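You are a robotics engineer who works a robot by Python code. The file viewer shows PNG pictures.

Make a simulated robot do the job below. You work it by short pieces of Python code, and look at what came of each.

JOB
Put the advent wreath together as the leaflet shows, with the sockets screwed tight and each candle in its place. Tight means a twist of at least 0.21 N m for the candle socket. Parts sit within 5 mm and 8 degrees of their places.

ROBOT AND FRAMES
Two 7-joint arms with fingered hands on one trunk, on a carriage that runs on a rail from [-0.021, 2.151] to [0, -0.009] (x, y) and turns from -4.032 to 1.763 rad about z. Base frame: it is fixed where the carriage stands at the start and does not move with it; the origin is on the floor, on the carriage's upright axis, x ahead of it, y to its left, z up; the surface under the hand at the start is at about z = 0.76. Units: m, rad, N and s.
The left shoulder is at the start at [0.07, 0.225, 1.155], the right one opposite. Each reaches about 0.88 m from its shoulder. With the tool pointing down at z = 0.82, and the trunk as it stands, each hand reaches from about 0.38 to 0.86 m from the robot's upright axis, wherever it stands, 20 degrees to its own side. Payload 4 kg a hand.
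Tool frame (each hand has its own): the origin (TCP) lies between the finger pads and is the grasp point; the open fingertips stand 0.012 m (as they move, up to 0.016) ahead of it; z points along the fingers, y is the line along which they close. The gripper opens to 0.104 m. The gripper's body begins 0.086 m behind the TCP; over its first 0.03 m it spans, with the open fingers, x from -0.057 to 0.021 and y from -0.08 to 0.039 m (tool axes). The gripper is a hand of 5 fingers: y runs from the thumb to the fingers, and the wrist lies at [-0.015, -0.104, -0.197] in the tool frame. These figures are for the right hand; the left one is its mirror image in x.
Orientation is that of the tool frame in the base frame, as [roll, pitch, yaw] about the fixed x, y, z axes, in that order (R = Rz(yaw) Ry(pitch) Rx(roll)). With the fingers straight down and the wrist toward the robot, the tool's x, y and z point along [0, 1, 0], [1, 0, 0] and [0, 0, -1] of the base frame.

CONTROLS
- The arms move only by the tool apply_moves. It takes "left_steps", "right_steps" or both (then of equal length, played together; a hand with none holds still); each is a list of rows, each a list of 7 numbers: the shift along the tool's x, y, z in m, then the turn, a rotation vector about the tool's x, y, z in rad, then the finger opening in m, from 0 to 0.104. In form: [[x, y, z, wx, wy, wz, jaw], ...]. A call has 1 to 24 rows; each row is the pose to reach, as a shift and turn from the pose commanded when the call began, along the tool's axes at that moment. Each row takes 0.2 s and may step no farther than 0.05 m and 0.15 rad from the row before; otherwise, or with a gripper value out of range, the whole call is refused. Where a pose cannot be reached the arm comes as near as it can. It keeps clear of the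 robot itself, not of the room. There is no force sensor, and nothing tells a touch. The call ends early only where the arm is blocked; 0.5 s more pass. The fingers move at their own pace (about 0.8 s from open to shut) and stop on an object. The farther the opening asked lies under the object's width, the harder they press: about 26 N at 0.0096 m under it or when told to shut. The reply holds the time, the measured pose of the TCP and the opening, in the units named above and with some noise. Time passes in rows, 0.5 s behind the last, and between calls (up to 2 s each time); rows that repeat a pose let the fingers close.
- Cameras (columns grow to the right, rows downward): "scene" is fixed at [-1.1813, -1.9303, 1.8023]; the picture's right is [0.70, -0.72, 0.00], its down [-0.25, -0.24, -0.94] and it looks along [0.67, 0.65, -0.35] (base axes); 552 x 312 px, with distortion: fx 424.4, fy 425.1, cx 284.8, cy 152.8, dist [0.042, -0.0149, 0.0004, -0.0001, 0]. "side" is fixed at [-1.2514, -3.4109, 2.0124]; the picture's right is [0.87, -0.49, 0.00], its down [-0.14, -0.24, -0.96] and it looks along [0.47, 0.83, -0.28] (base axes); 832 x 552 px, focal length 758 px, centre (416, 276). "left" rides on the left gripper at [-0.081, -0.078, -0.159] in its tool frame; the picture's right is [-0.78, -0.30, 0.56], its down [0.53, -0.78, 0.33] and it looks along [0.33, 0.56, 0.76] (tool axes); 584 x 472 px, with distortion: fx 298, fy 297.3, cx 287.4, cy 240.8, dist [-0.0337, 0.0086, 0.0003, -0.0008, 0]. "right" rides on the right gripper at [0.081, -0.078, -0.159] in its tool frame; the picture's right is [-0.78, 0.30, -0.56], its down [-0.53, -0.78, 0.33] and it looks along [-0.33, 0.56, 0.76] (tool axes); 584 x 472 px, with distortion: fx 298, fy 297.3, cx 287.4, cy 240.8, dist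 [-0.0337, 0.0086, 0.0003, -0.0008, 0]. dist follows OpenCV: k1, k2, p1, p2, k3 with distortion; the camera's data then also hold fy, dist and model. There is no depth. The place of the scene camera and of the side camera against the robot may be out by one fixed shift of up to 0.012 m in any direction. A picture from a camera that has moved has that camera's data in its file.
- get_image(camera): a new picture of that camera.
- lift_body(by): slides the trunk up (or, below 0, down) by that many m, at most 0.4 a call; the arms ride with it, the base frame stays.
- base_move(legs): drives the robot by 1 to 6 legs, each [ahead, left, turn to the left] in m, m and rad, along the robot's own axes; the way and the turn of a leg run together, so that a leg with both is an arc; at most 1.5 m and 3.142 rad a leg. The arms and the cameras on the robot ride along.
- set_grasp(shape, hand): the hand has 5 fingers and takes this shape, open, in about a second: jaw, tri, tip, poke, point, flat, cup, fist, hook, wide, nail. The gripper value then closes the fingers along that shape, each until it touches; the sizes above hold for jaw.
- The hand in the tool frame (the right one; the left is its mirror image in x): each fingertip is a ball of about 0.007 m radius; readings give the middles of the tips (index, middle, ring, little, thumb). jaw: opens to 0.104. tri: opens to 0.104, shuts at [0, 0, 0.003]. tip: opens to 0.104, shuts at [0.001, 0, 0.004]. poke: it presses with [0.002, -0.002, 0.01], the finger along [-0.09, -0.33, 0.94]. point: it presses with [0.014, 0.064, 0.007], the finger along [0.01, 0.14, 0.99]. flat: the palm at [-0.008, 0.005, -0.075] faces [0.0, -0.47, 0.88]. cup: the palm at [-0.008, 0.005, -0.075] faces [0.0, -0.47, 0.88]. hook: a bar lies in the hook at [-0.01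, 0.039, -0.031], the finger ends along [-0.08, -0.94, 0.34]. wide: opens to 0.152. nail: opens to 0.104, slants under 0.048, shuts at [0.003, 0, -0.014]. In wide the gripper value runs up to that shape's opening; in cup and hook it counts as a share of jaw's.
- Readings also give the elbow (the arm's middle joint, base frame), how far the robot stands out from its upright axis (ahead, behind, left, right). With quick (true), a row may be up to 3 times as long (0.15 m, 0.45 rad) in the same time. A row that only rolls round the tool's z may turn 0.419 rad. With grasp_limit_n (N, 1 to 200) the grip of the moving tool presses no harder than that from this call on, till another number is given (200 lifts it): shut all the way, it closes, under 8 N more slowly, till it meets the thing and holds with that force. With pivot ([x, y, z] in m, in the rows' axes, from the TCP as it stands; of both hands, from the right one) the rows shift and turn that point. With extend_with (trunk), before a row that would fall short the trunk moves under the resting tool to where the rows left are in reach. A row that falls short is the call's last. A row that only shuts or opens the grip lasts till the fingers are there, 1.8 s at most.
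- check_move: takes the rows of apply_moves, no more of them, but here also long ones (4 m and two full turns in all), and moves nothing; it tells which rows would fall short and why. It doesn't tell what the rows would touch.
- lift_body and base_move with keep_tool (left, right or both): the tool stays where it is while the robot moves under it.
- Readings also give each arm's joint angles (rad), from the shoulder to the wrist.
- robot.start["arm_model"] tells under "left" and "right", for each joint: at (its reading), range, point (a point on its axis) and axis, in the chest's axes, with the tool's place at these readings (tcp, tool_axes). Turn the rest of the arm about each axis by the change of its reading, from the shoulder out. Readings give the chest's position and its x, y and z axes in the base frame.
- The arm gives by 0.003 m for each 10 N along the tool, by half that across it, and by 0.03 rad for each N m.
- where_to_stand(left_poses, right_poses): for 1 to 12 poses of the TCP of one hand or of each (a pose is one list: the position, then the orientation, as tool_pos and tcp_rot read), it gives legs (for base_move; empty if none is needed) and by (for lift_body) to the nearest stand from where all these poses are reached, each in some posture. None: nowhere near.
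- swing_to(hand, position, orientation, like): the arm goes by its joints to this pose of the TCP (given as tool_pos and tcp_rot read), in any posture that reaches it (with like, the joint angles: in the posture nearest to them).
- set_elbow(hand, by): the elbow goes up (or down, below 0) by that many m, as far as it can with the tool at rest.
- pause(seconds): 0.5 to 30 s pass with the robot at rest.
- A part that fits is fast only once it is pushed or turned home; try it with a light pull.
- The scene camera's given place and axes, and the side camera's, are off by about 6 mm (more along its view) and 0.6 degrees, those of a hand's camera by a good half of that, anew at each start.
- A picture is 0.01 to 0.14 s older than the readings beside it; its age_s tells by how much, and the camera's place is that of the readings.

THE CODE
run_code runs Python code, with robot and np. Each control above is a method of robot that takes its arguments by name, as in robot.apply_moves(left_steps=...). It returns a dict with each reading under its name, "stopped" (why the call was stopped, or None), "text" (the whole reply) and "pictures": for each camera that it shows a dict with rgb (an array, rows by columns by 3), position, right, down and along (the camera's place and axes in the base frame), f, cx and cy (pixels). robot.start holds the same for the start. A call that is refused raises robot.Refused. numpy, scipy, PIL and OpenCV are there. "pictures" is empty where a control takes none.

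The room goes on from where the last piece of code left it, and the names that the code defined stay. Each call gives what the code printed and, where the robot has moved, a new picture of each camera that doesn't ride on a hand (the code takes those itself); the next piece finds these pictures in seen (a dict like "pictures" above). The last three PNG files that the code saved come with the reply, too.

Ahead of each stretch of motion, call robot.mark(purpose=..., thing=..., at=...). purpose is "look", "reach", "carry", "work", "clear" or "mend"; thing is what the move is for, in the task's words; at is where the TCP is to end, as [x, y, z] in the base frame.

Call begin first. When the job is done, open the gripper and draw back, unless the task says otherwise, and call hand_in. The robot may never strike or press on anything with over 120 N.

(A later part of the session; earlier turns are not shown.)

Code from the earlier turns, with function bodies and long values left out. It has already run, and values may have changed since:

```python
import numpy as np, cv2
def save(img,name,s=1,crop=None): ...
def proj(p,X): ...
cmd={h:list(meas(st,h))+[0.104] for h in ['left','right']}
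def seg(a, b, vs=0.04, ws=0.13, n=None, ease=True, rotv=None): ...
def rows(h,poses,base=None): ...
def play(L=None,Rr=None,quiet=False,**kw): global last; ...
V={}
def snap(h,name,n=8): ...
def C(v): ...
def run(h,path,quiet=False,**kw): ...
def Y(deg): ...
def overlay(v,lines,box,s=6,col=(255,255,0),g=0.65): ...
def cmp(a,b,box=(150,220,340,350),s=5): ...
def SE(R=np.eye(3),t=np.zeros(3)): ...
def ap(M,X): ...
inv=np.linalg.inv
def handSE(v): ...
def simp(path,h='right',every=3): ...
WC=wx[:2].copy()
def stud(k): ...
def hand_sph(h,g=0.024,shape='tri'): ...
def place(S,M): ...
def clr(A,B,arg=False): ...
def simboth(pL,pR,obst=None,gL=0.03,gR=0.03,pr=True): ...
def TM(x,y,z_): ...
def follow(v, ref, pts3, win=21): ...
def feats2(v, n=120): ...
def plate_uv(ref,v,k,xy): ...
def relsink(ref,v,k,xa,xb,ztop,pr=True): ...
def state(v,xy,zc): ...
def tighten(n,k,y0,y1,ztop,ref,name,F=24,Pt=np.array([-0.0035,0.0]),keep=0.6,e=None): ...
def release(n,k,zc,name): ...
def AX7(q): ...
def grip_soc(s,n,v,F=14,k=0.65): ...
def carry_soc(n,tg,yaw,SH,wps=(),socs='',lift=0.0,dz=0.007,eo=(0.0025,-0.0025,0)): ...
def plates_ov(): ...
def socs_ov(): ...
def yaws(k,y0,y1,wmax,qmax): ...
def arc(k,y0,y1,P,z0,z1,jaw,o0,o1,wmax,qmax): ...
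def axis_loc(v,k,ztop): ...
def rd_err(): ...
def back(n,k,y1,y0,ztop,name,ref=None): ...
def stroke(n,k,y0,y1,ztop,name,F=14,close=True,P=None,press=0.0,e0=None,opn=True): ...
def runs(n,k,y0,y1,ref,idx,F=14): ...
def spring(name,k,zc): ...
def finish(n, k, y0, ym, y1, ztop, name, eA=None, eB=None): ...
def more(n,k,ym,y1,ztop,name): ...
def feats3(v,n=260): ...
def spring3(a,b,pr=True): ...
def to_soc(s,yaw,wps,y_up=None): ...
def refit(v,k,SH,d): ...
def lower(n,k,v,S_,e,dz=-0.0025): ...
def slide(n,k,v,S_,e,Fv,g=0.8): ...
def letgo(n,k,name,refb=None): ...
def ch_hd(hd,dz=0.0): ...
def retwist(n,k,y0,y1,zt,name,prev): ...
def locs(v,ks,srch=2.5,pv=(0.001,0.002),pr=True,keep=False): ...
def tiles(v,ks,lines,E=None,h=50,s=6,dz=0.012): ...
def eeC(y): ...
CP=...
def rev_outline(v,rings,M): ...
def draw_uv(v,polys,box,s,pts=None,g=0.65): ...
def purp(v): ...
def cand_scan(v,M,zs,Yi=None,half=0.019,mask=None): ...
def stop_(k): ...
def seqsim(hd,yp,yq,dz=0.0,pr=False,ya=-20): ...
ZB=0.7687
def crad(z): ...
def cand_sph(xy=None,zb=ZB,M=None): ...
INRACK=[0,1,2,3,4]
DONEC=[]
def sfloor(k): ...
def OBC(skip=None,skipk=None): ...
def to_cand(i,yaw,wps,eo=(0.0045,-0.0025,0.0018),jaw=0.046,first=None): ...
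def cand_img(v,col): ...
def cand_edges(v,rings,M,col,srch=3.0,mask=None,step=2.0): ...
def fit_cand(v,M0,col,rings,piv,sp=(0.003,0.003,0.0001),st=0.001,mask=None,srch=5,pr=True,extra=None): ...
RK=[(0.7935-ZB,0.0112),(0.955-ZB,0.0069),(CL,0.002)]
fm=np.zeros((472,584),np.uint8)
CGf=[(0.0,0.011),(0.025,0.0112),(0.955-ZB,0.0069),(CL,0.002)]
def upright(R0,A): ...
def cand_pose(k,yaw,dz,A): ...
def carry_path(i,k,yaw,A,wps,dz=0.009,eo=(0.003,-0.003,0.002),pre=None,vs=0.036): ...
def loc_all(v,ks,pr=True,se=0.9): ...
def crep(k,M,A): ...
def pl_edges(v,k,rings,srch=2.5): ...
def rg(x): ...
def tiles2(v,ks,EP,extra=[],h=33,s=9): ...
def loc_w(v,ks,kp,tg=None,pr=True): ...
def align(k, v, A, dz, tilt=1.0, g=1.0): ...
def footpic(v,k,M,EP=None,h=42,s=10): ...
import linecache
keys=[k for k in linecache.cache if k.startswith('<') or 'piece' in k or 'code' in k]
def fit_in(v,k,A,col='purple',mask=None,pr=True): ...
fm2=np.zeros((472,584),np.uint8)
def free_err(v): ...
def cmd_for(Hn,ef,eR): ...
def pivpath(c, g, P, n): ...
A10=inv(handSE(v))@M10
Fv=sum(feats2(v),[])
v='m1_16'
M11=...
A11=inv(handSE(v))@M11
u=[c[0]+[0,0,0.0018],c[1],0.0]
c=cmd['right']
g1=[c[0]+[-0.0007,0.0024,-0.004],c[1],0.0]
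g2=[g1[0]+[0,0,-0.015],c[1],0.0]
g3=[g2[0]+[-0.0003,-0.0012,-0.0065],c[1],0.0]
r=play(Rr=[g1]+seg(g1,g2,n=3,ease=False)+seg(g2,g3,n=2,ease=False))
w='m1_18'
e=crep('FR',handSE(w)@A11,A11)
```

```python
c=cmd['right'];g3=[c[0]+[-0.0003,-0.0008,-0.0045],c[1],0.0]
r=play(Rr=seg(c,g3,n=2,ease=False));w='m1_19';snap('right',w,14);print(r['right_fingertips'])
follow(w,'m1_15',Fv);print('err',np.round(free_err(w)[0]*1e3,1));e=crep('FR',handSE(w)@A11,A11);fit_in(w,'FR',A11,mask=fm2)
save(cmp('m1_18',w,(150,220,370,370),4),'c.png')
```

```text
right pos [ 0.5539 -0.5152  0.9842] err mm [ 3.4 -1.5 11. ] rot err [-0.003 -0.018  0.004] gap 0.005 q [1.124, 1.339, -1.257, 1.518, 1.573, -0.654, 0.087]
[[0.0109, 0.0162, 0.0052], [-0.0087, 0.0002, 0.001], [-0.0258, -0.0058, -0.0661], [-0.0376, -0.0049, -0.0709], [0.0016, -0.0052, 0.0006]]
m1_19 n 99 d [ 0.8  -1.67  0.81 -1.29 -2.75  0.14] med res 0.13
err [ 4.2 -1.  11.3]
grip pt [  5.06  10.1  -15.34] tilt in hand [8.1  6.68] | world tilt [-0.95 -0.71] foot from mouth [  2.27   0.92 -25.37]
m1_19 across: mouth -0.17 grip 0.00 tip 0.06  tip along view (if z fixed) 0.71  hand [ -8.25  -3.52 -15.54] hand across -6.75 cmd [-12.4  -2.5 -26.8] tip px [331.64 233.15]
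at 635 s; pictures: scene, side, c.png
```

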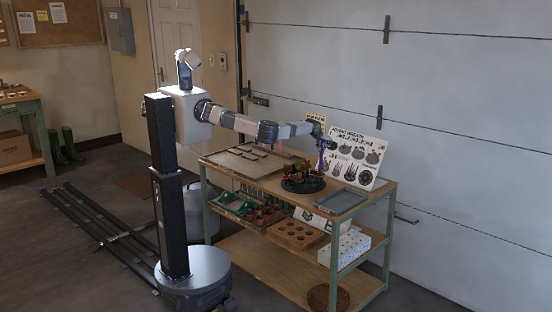

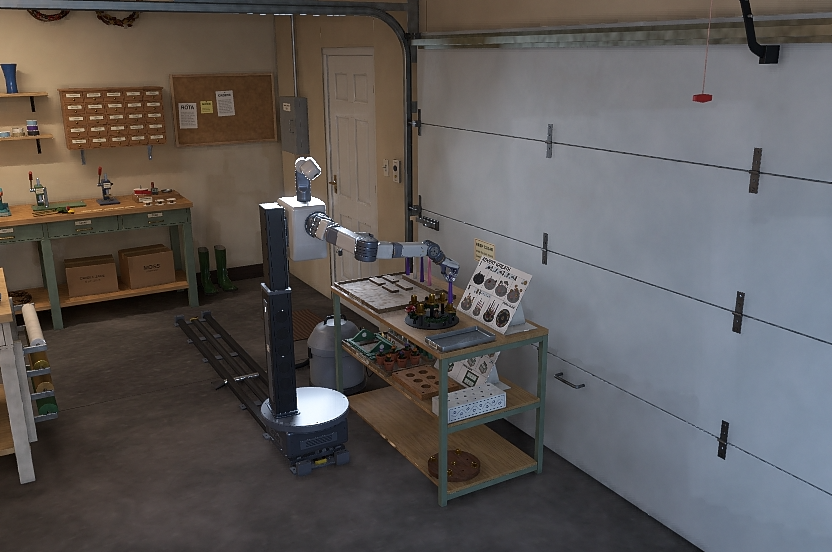

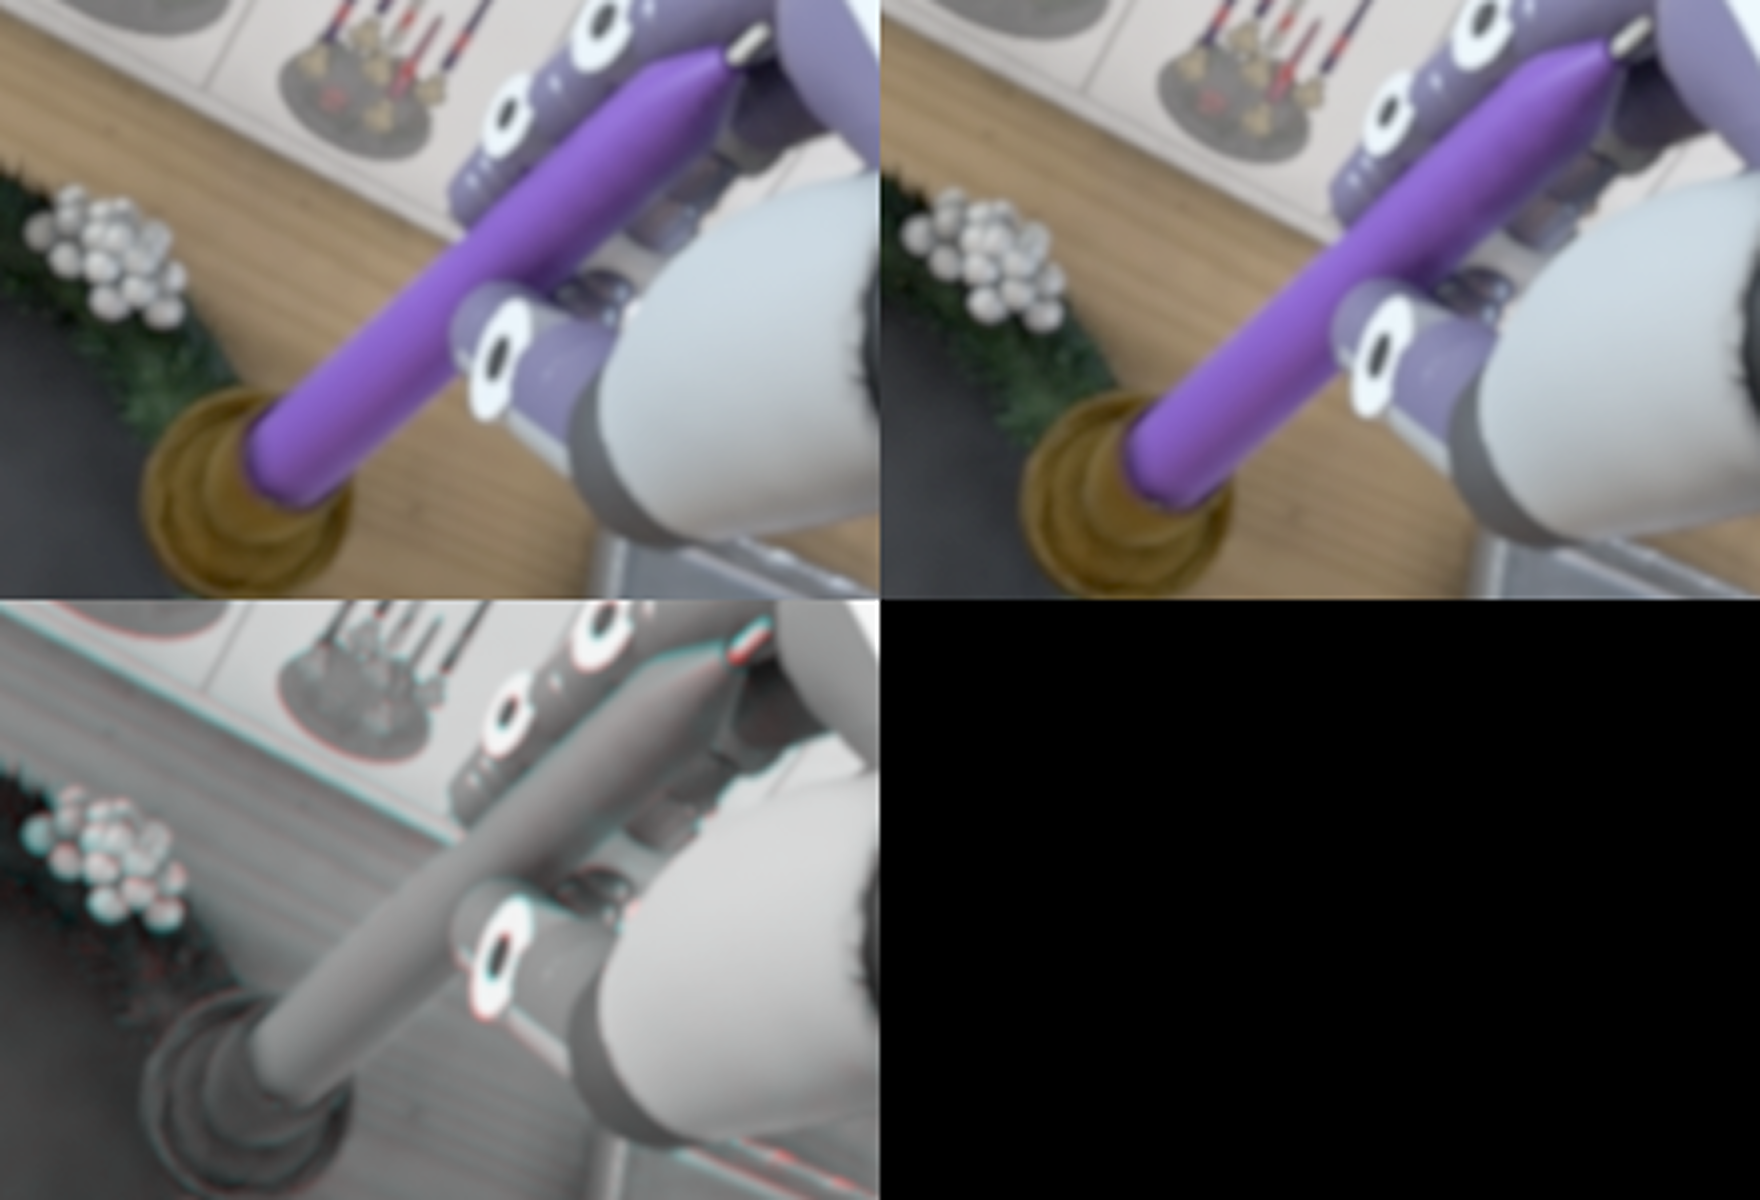

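```python
ks=list(V.keys());out=[]
for k in ks:
    p=V[k]
    if p.get('hand')!='right' or 'cmd' not in p or 'tcp' not in p: continue
    if k[0] in 'kmtuq' and k[1].isdigit(): continue
    t=p['tcp'][0];cz=p['cmd'][0]
    if np.linalg.norm(t[:2]-WC)<0.14 and t[2]<0.87: out.append('%s z %.4f err %.1f'%(k,t[2],(t[2]-cz[2])*1e3))
print(' | '.join(out))
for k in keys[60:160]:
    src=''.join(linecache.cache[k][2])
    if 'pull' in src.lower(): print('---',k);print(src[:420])
```

```text
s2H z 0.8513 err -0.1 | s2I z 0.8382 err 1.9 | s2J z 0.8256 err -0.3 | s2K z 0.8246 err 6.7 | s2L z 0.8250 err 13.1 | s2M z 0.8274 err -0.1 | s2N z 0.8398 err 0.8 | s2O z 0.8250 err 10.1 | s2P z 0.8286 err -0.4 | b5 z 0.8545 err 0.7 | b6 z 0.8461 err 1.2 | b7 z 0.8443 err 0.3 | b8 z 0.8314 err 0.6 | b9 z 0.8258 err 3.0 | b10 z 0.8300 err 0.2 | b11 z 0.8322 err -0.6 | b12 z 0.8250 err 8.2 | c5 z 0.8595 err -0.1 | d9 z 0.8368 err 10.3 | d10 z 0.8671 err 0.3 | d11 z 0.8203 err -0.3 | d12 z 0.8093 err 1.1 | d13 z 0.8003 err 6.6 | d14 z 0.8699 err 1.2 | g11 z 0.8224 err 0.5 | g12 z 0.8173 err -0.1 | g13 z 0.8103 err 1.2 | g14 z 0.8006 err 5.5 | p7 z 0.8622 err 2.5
at 635 s; pictures: none, as the robot has not moved
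```

```python
def sfloor(k): return stop_(k)-0.0245
c=cmd['right'];ef=np.array([0.003,-0.0026,0.0013]);Hn=handSE('m1_19');n0=[Hn[:3,3]-ef+[0,0,0.0005],c[1],0.0]
g=[np.r_[stud('FR')[:2],sfloor('FR')+0.156]-Y(0)@np.array([-0.0004,0.0012,0])-ef,Y(0),0.044]
pR=seg(c,n0,n=2,ease=False)+[[n0[0],c[1],0.044]]*3+seg([n0[0],c[1],0.044],g,n=3)
ob=cand_sph(stud('FR')[:2],sfloor('FR'));print([round(clr(place(hand_sph('right',0.029),SE(s[1],s[0]+ef)),ob),4) for s in pR[4:]])
robot.mark(purpose='work',thing='light pull on the purple candle to check its fit',at=(g[0]+ef).round(3).tolist())
r=play(Rr=pR[:2]);r=play(Rr=[pR[2]]);r=play(Rr=pR[5:]);v='m1_20';snap('right',v,14);print(r['right_fingertips'])
E0,EP=loc_w(v,['FL','C'],['FL','C','FR','NR'],'FR');Ac=inv(handSE(v))@TM(*stud('FR')[:2],sfloor('FR'));fm0=np.zeros_like(fm);Mo=fit_in(v,'FR',Ac,mask=fm0)
print('axis in hand',np.round(ap(inv(handSE(v))@Mo,np.array([0,0,0.154]))*1e3,2))
save(draw_uv(v,[rev_outline(v,CGf[1:],TM(*stud('FR')[:2],sfloor('FR')))]+[proj(C(v),L) for L in socs_ov()],(150,230,370,380),7),'b.png')
```

```text
[np.float64(0.0057), np.float64(0.008), np.float64(0.0113), np.float64(0.012)]
right pos [ 0.5562 -0.5123  0.9856] err mm [ 4.5 -0.2  1.9] rot err [ 0.    -0.005  0.004] gap 0.0049 q [1.133, 1.335, -1.253, 1.522, 1.564, -0.675, 0.099]
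right pos [ 0.5546 -0.5125  0.9846] err mm [ 2.9 -0.4  0.9] rot err [-0.003 -0.001  0.005] gap 0.0434 q [1.131, 1.333, -1.255, 1.524, 1.56, -0.677, 0.101]
right pos [ 0.5602 -0.5092  1.0022] err mm [ 1.5 -1.   1. ] rot err [-0.002 -0.005  0.   ] gap 0.0434 q [1.321, 1.264, -1.356, 1.534, 1.367, -0.906, 0.216]
[[0.0096, 0.0286, 0.0037], [-0.0087, 0.0295, 0.0034], [-0.0251, -0.0074, -0.0548], [-0.0355, -0.0084, -0.0614], [-0.0007, -0.0304, 0.0036]]
m1_20 dv [-0.74  1.7   0.59  4.25  2.   -0.3 ] {'FL': (25, 0.16), 'C': (18, 0.23)} plates {'FL': (70, 0.74), 'C': (92, 0.35), 'FR': (50, 0.58), 'NR': (44, 0.44)}
m1_20 across: mouth -0.79 grip -1.17 tip -1.29  tip along view (if z fixed) -3.01  hand [-2.5   1.92  1.37] hand across -0.43 cmd [-4.2  3.   1.2] tip px [325.21 280.54]
axis in hand [-2.04  0.95  3.6 ]
at 639 s; pictures: scene, side, b.png
```

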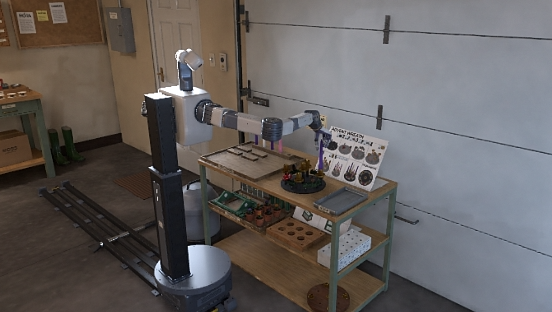

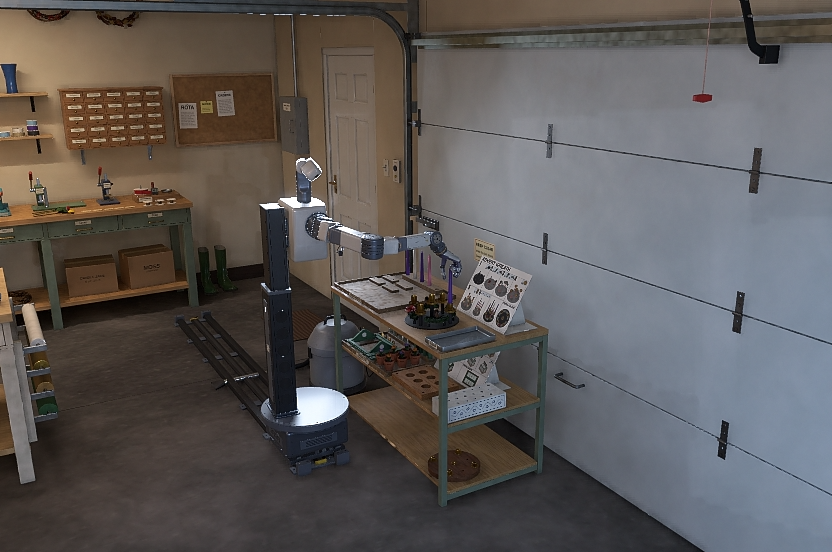

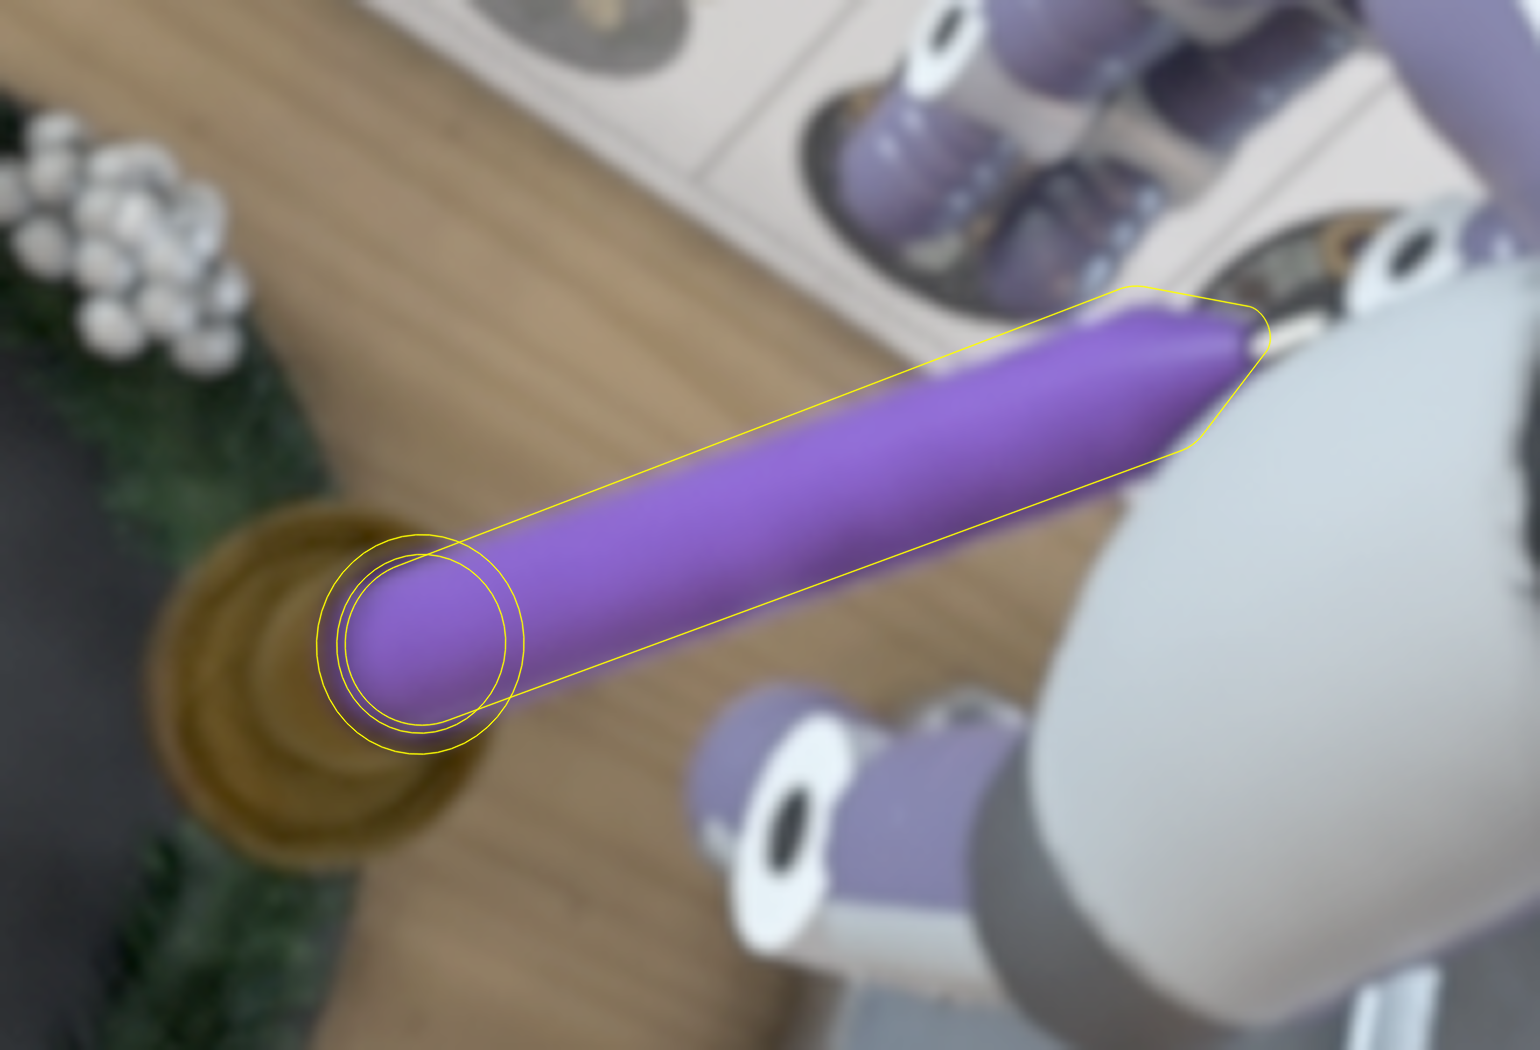

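```python
c=cmd['right'];p=c[0]+c[1]@[-0.001,0,0];Fv=sum(feats2('m1_20'),[])
r=play(Rr=[[p,c[1],0.03],[p,c[1],0.0]],grasp_limit_n=1);print(r['right_fingertips']);snap('right','m1_21',14);follow('m1_21','m1_20',Fv);fit_in('m1_21','FR',Ac)
save(cmp('m1_20','m1_21',(150,230,370,380),4),'c.png')
```

```text
right pos [ 0.5608 -0.5111  1.003 ] err mm [ 2.1 -1.9  1.8] rot err [ 0.    -0.005  0.   ] gap 0.0089 q [1.319, 1.264, -1.354, 1.531, 1.37, -0.904, 0.209]
[[0.0087, 0.0068, 0.0037], [-0.0074, 0.0115, 0.0038], [-0.0247, -0.0071, -0.0558], [-0.0355, -0.0084, -0.0614], [0.0007, -0.0145, 0.0029]]
m1_21 n 113 d [ 0.05  1.17 -0.53 -0.18 -2.24  0.35] med res 0.03
m1_21 across: mouth -1.02 grip -3.31 tip -4.05  tip along view (if z fixed) -12.91  hand [-2.44  0.59  1.4 ] hand across -1.32 cmd [-4.2  2.   1.2] tip px [311.72 289.02]
at 640 s; pictures: scene, side, c.png
```

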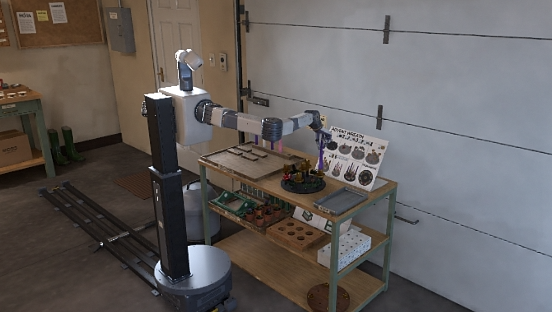

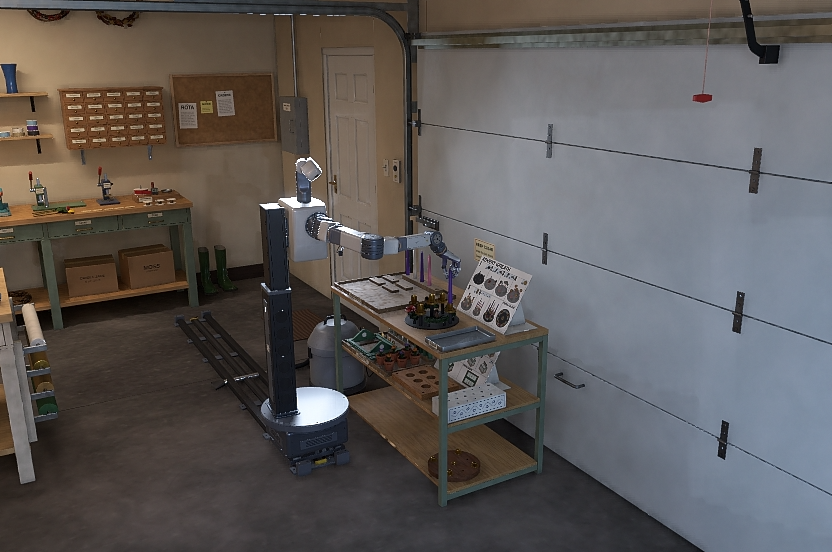

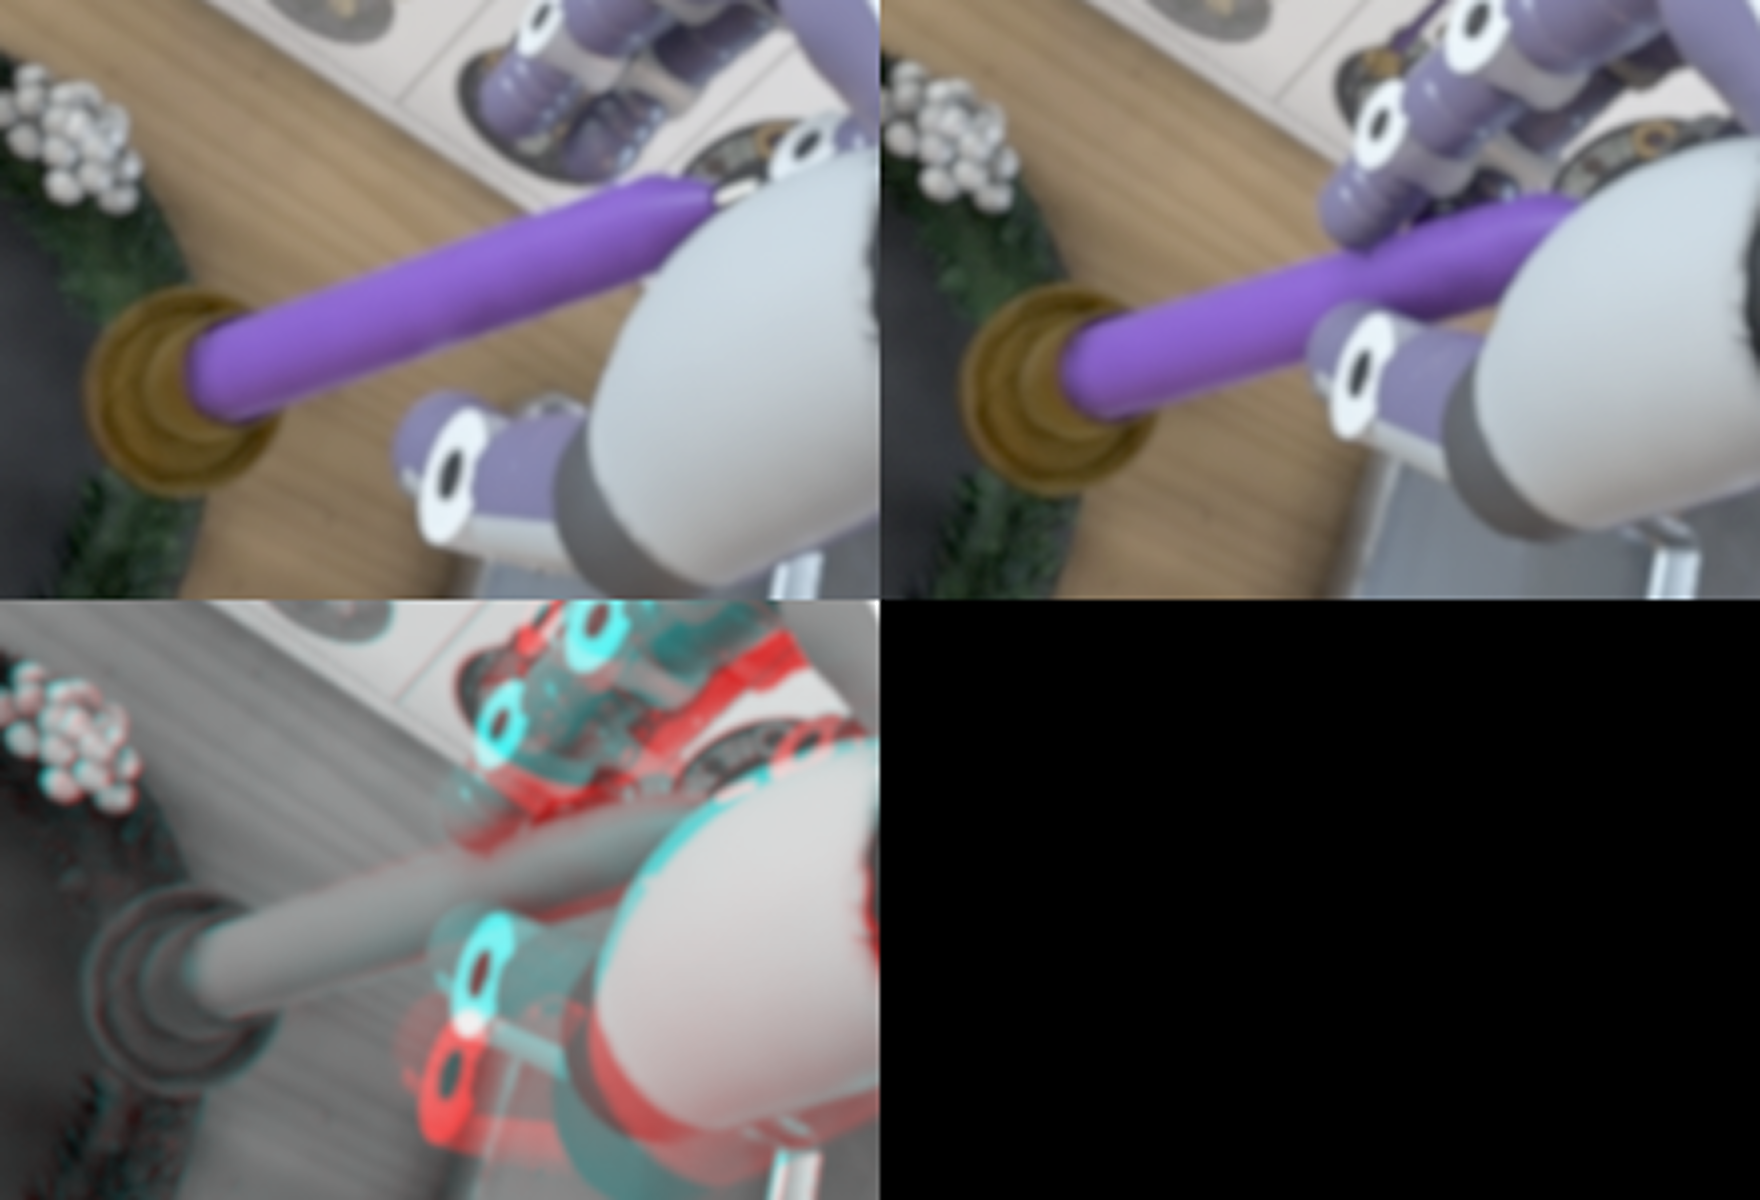

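```python
c=cmd['right'];g=[c[0]+[0.001,0,0.004],c[1],0.0]
r=play(Rr=seg(c,g,n=2,ease=False));print(r['right_fingertips']);snap('right','m1_22',14);follow('m1_22','m1_20',Fv);print(np.round((handSE('m1_22')[:3,3]-handSE('m1_21')[:3,3])*1e3,2))
save(cmp('m1_21','m1_22',(230,250,350,340),7),'c.png')
```

```text
right pos [ 0.5619 -0.5113  1.0065] err mm [ 2.2 -2.1  1.3] rot err [ 0.    -0.005  0.   ] gap 0.0096 q [1.326, 1.26, -1.349, 1.525, 1.372, -0.915, 0.206]
[[0.0087, 0.0068, 0.0037], [-0.0074, 0.0115, 0.0038], [-0.0247, -0.0071, -0.0558], [-0.0361, -0.0074, -0.0626], [0.0007, -0.0154, 0.0023]]
m1_22 n 113 d [-0.29  0.08  0.06  0.02 -0.66  1.86] med res 0.04
[ 1.06 -0.06  3.91]
at 641 s; pictures: scene, side, c.png
```

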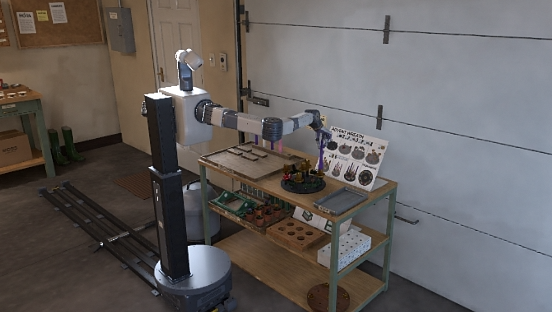

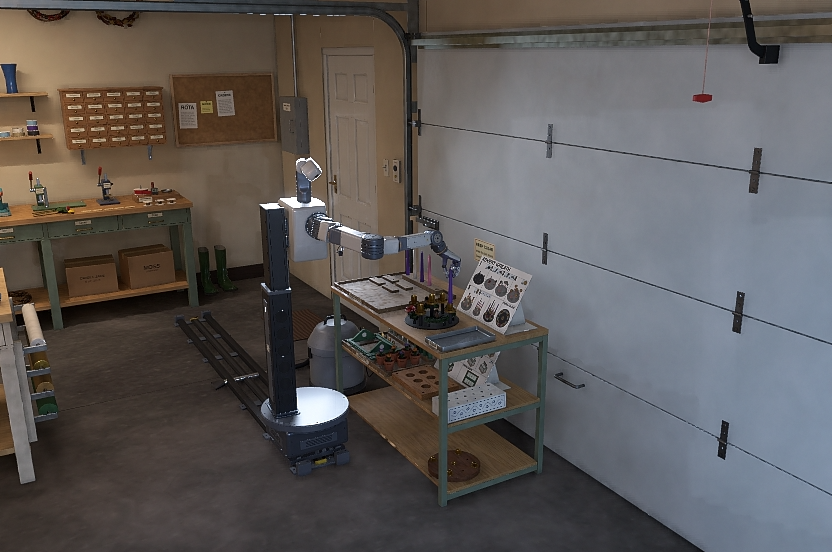

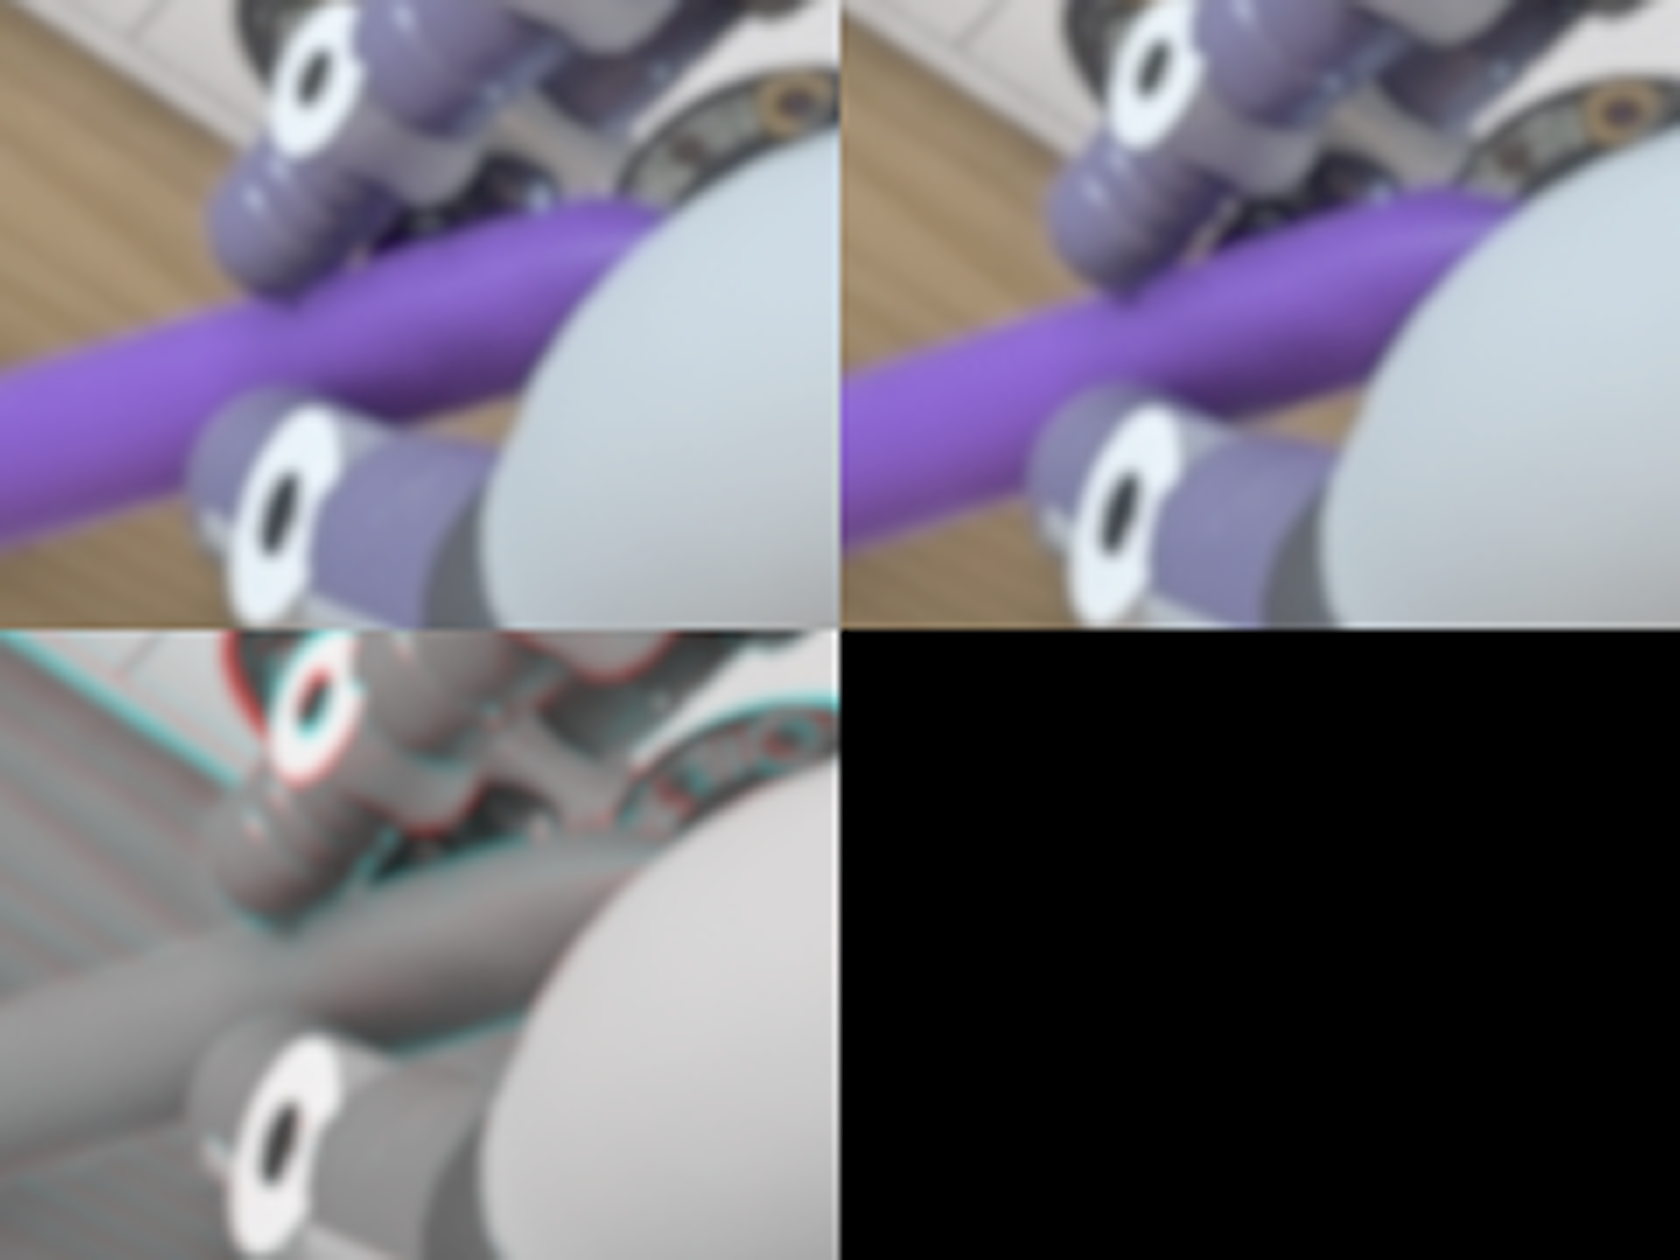

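```python
robot.mark(purpose='work',thing='set the purple candle back down on the socket floor',at=[0.562,-0.511,1.001])
c=cmd['right'];g=[c[0]+[0.001,0.0005,-0.0058],c[1],0.0]
r=play(Rr=seg(c,g,n=2,ease=False))
robot.mark(purpose='clear',thing='purple candle in the far-right socket',at=[0.562,-0.511,1.07])
r=play(Rr=[[g[0],g[1],0.048]],grasp_limit_n=6);v='m1_23';snap('right',v,14)
E0,EP=loc_w(v,['FL','C'],['FL','C','FR','NR'],'FR');Ac=inv(handSE(v))@TM(*stud('FR')[:2],sfloor('FR'));Mo=fit_in(v,'FR',Ac,mask=fm0)
save(draw_uv(v,[rev_outline(v,CGf[1:],TM(*stud('FR')[:2],sfloor('FR')))]+[proj(C(v),L) for L in socs_ov()],(150,230,370,380),7),'b.png')
INRACK.remove(0);DONEC.append('FR')
c=cmd['right'];u=[c[0]+[0,0,0.03],c[1],0.05]
pR=to_cand(1,14,[[c[0]+[0.0,0.003,0.078],c[1],0.052],[[0.60,-0.40,1.075],Y(3),0.052],[[0.70,-0.16,1.0],Y(12),0.052]],first=seg(c,u,n=2,ease=False),jaw=0.052,eo=(0.002,-0.004,0.004))
o=simboth(None,pR,OBC());print(np.round(o[:,2],3));_=simp(pR,every=5)
print(robot.check_move(right_steps=rows('right',pR))['text'][:100])
```

```text
right pos [ 0.5631 -0.5125  1.0016] err mm [ 2.4 -3.8  2.2] rot err [ 0.    -0.005  0.   ] gap 0.0097 q [1.318, 1.257, -1.351, 1.518, 1.37, -0.904, 0.204]
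right pos [ 0.5629 -0.5123  1.0016] err mm [ 2.2 -3.6  2.2] rot err [ 0.    -0.005  0.   ] gap 0.0474 q [1.318, 1.257, -1.351, 1.518, 1.37, -0.904, 0.204]
m1_23 dv [-0.74  1.95 -0.37  5.87 -0.61  1.3 ] {'FL': (25, 0.29), 'C': (17, 0.28)} plates {'FL': (73, 0.75), 'C': (94, 0.37), 'FR': (50, 0.48), 'NR': (43, 0.32)}
m1_23 across: mouth -0.84 grip -1.22 tip -1.35  tip along view (if z fixed) -3.35  hand [0.11 0.36 0.62] hand across 0.33 cmd [-2.2  2.5 -0.6] tip px [322.52 283.16]
rows 18 arm-arm 0.229 (row 17) obst L 0.128 R 0.007 (row 17) ik err [0.0001 0.0001] marg [0.48 0.34] 
 qL [-0.22  1.21 -0.17  2.04 -0.17 -0.35 -0.04] qR [ 1.34 -0.06 -1.47  0.68  1.02 -0.88  0.53] elbows [0.11 0.53 1.11] [ 0.38 -0.22  1.16]
[0.013 0.015 0.018 0.029 0.049 0.084 0.112 0.143 0.172 0.178 0.191 0.166 0.124 0.085 0.05  0.026 0.016 0.007]
0 [ 1.34  1.27 -1.34  1.54  1.37 -0.94  0.21] [ 0.14 -0.56  1.21] 0.0000 m 0.97
5 [ 1.46  1.11 -1.31  1.6   1.3  -1.13  0.39] [ 0.19 -0.54  1.22] 0.0000 m 0.88
10 [ 1.43  0.65 -1.4   1.44  1.1  -1.09  0.59] [ 0.31 -0.45  1.2 ] 0.0000 m 0.92
15 [ 1.38  0.05 -1.44  0.78  1.06 -0.93  0.49] [ 0.38 -0.26  1.17] 0.0001 m 0.45
17 [ 1.34 -0.06 -1.47  0.68  1.02 -0.88  0.53] [ 0.38 -0.22  1.16] 0.0000 m 0.34
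every row is in reach
right fingertips at the last pose, as now bent (base frame): [[0.774, 0.011, 0
at 643 s; pictures: scene, side, b.png
```

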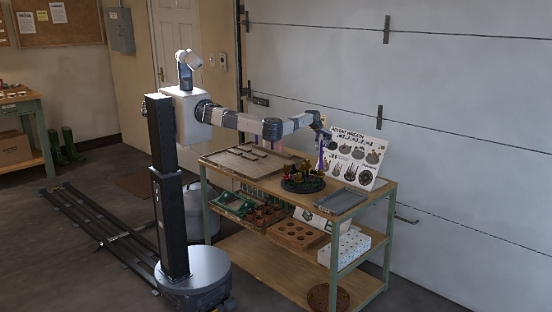

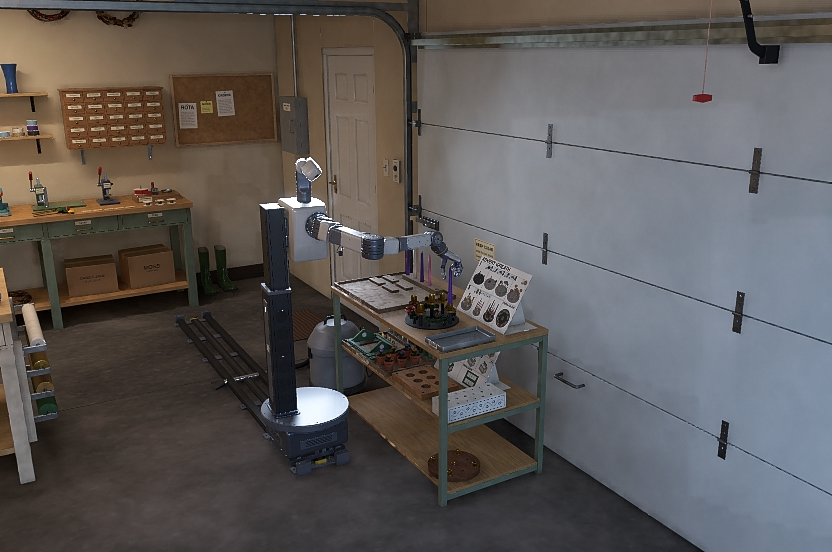

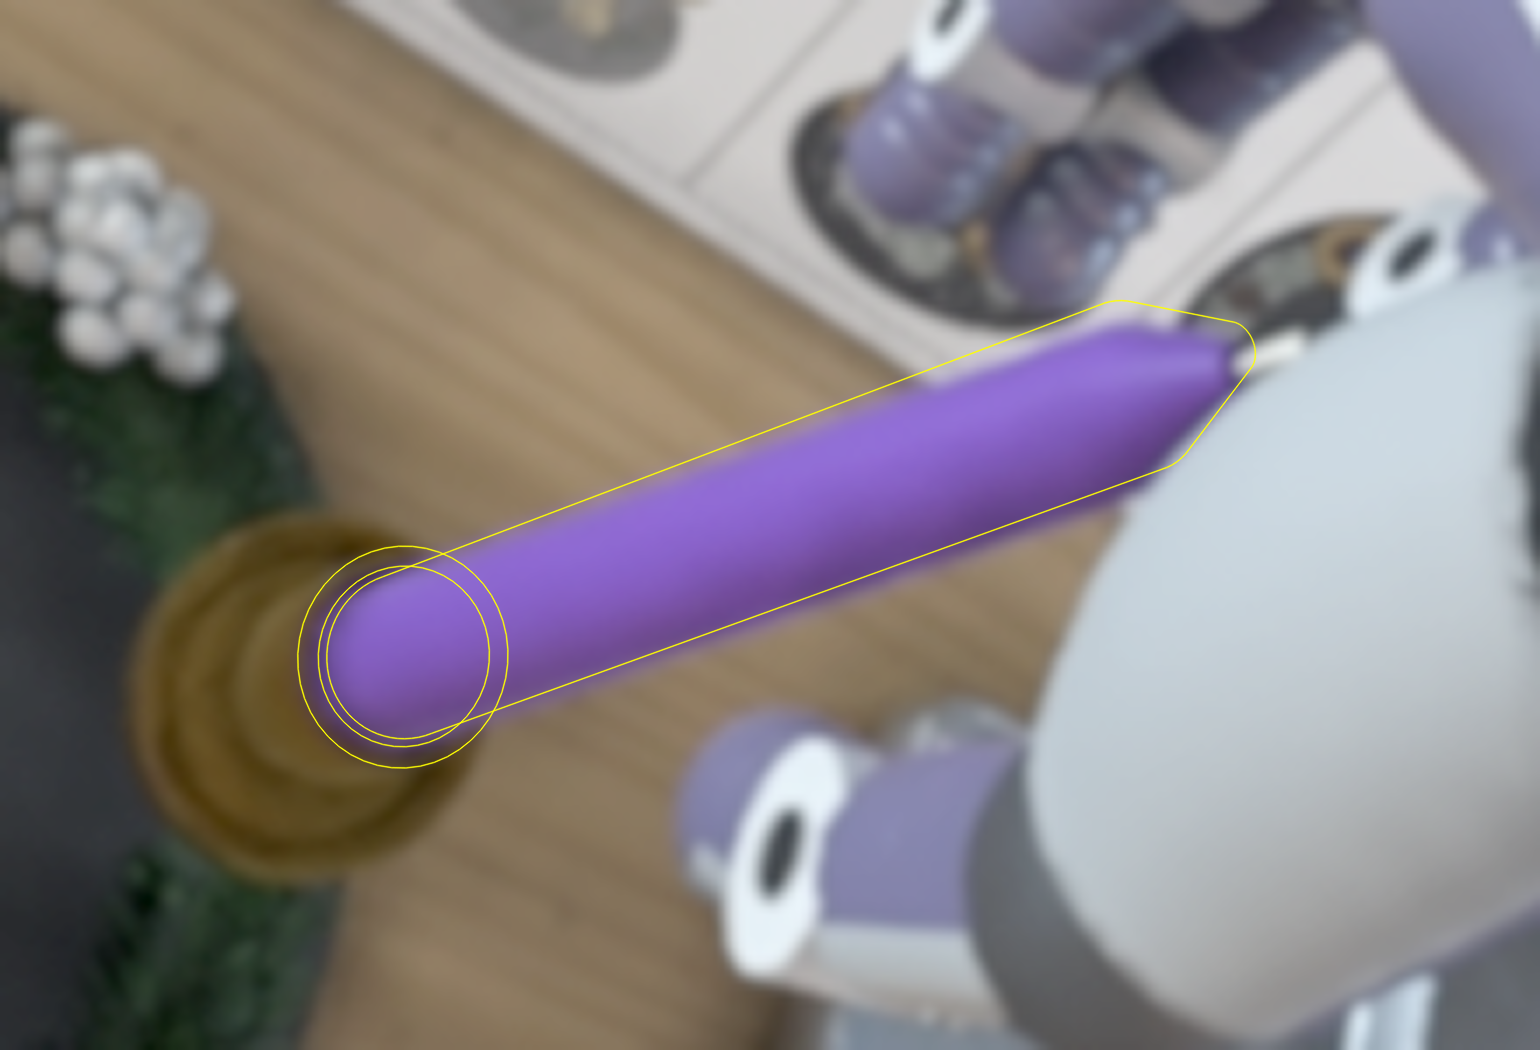

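```python
OFF={}
for i in (0,1,2):
    M,E=fit_cand('m1_1',TM(*CP[i],ZB),'purple',RK,0.156);OFF[i]=M[:2,3]-CP[i]
e1=handSE('m1_1')[:3,3]-V['m1_1']['cmd'][0];print('err',e1*1e3)
R=Y(14);eo=e1-np.r_[OFF[1],0]+R@np.array([-0.0005,0.001,0]);print('eo',eo*1e3)
c=cmd['right'];u=[c[0]+[0,0,0.03],c[1],0.05]
pR=to_cand(1,14,[[c[0]+[0.0,0.003,0.078],c[1],0.052],[[0.60,-0.40,1.075],Y(3),0.052],[[0.70,-0.16,1.0],Y(12),0.05]],first=seg(c,u,n=2,ease=False),jaw=0.048,eo=eo)
robot.mark(purpose='reach',thing='pink candle',at=[0.745,-0.007,0.925])
r=run('right',pR);v='m2_1';snap('right',v,12);print(r['right_fingertips'])
M,E=fit_cand(v,TM(*CP[1],ZB),'purple',RK,0.156);A=inv(handSE(v))@M;print('axis in hand',np.round(ap(A,np.array([0,0,0.154]))*1e3,2))
save(overlay(v,[],(0,0,584,472),2),'a.png');save(draw_uv(v,[rev_outline(v,RK,M)],(180,220,380,380),7,E),'b.png')
```

```text
m1_1 cand d [ 2.1   0.24 -0.01] tilt [-0.01 -0.01] bias px 0.18 n 148 med 0.13
m1_1 cand d [2.24 0.89 0.02] tilt [0.08 0.07] bias px 0.57 n 147 med 0.09
m1_1 cand d [2.3  1.19 0.02] tilt [0.   0.19] bias px 0.14 n 207 med 0.14
err [ 5.2333 -2.9508  3.963 ]
eo [ 4.2903 -4.3103  3.963 ]
right pos [ 0.7447 -0.0074  0.9238] err mm [ 3.6 -4.3  2.8] rot err [ 0.002 -0.001  0.003] gap 0.0486 q [1.314, -0.068, -1.412, 0.66, 0.986, -0.883, 0.497]
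[[0.0088, 0.0304, 0.0033], [-0.008, 0.0308, 0.0045], [-0.0252, -0.0073, -0.0551], [-0.0374, -0.0084, -0.0618], [0.0, -0.0323, 0.0036]]
m2_1 cand d [ 1.47  0.28 -0.03] tilt [-0.04 -0.04] bias px 0.34 n 151 med 0.15
axis in hand [-0.49  0.31  0.81]
at 647 s; pictures: scene, side, a.png, b.png
```

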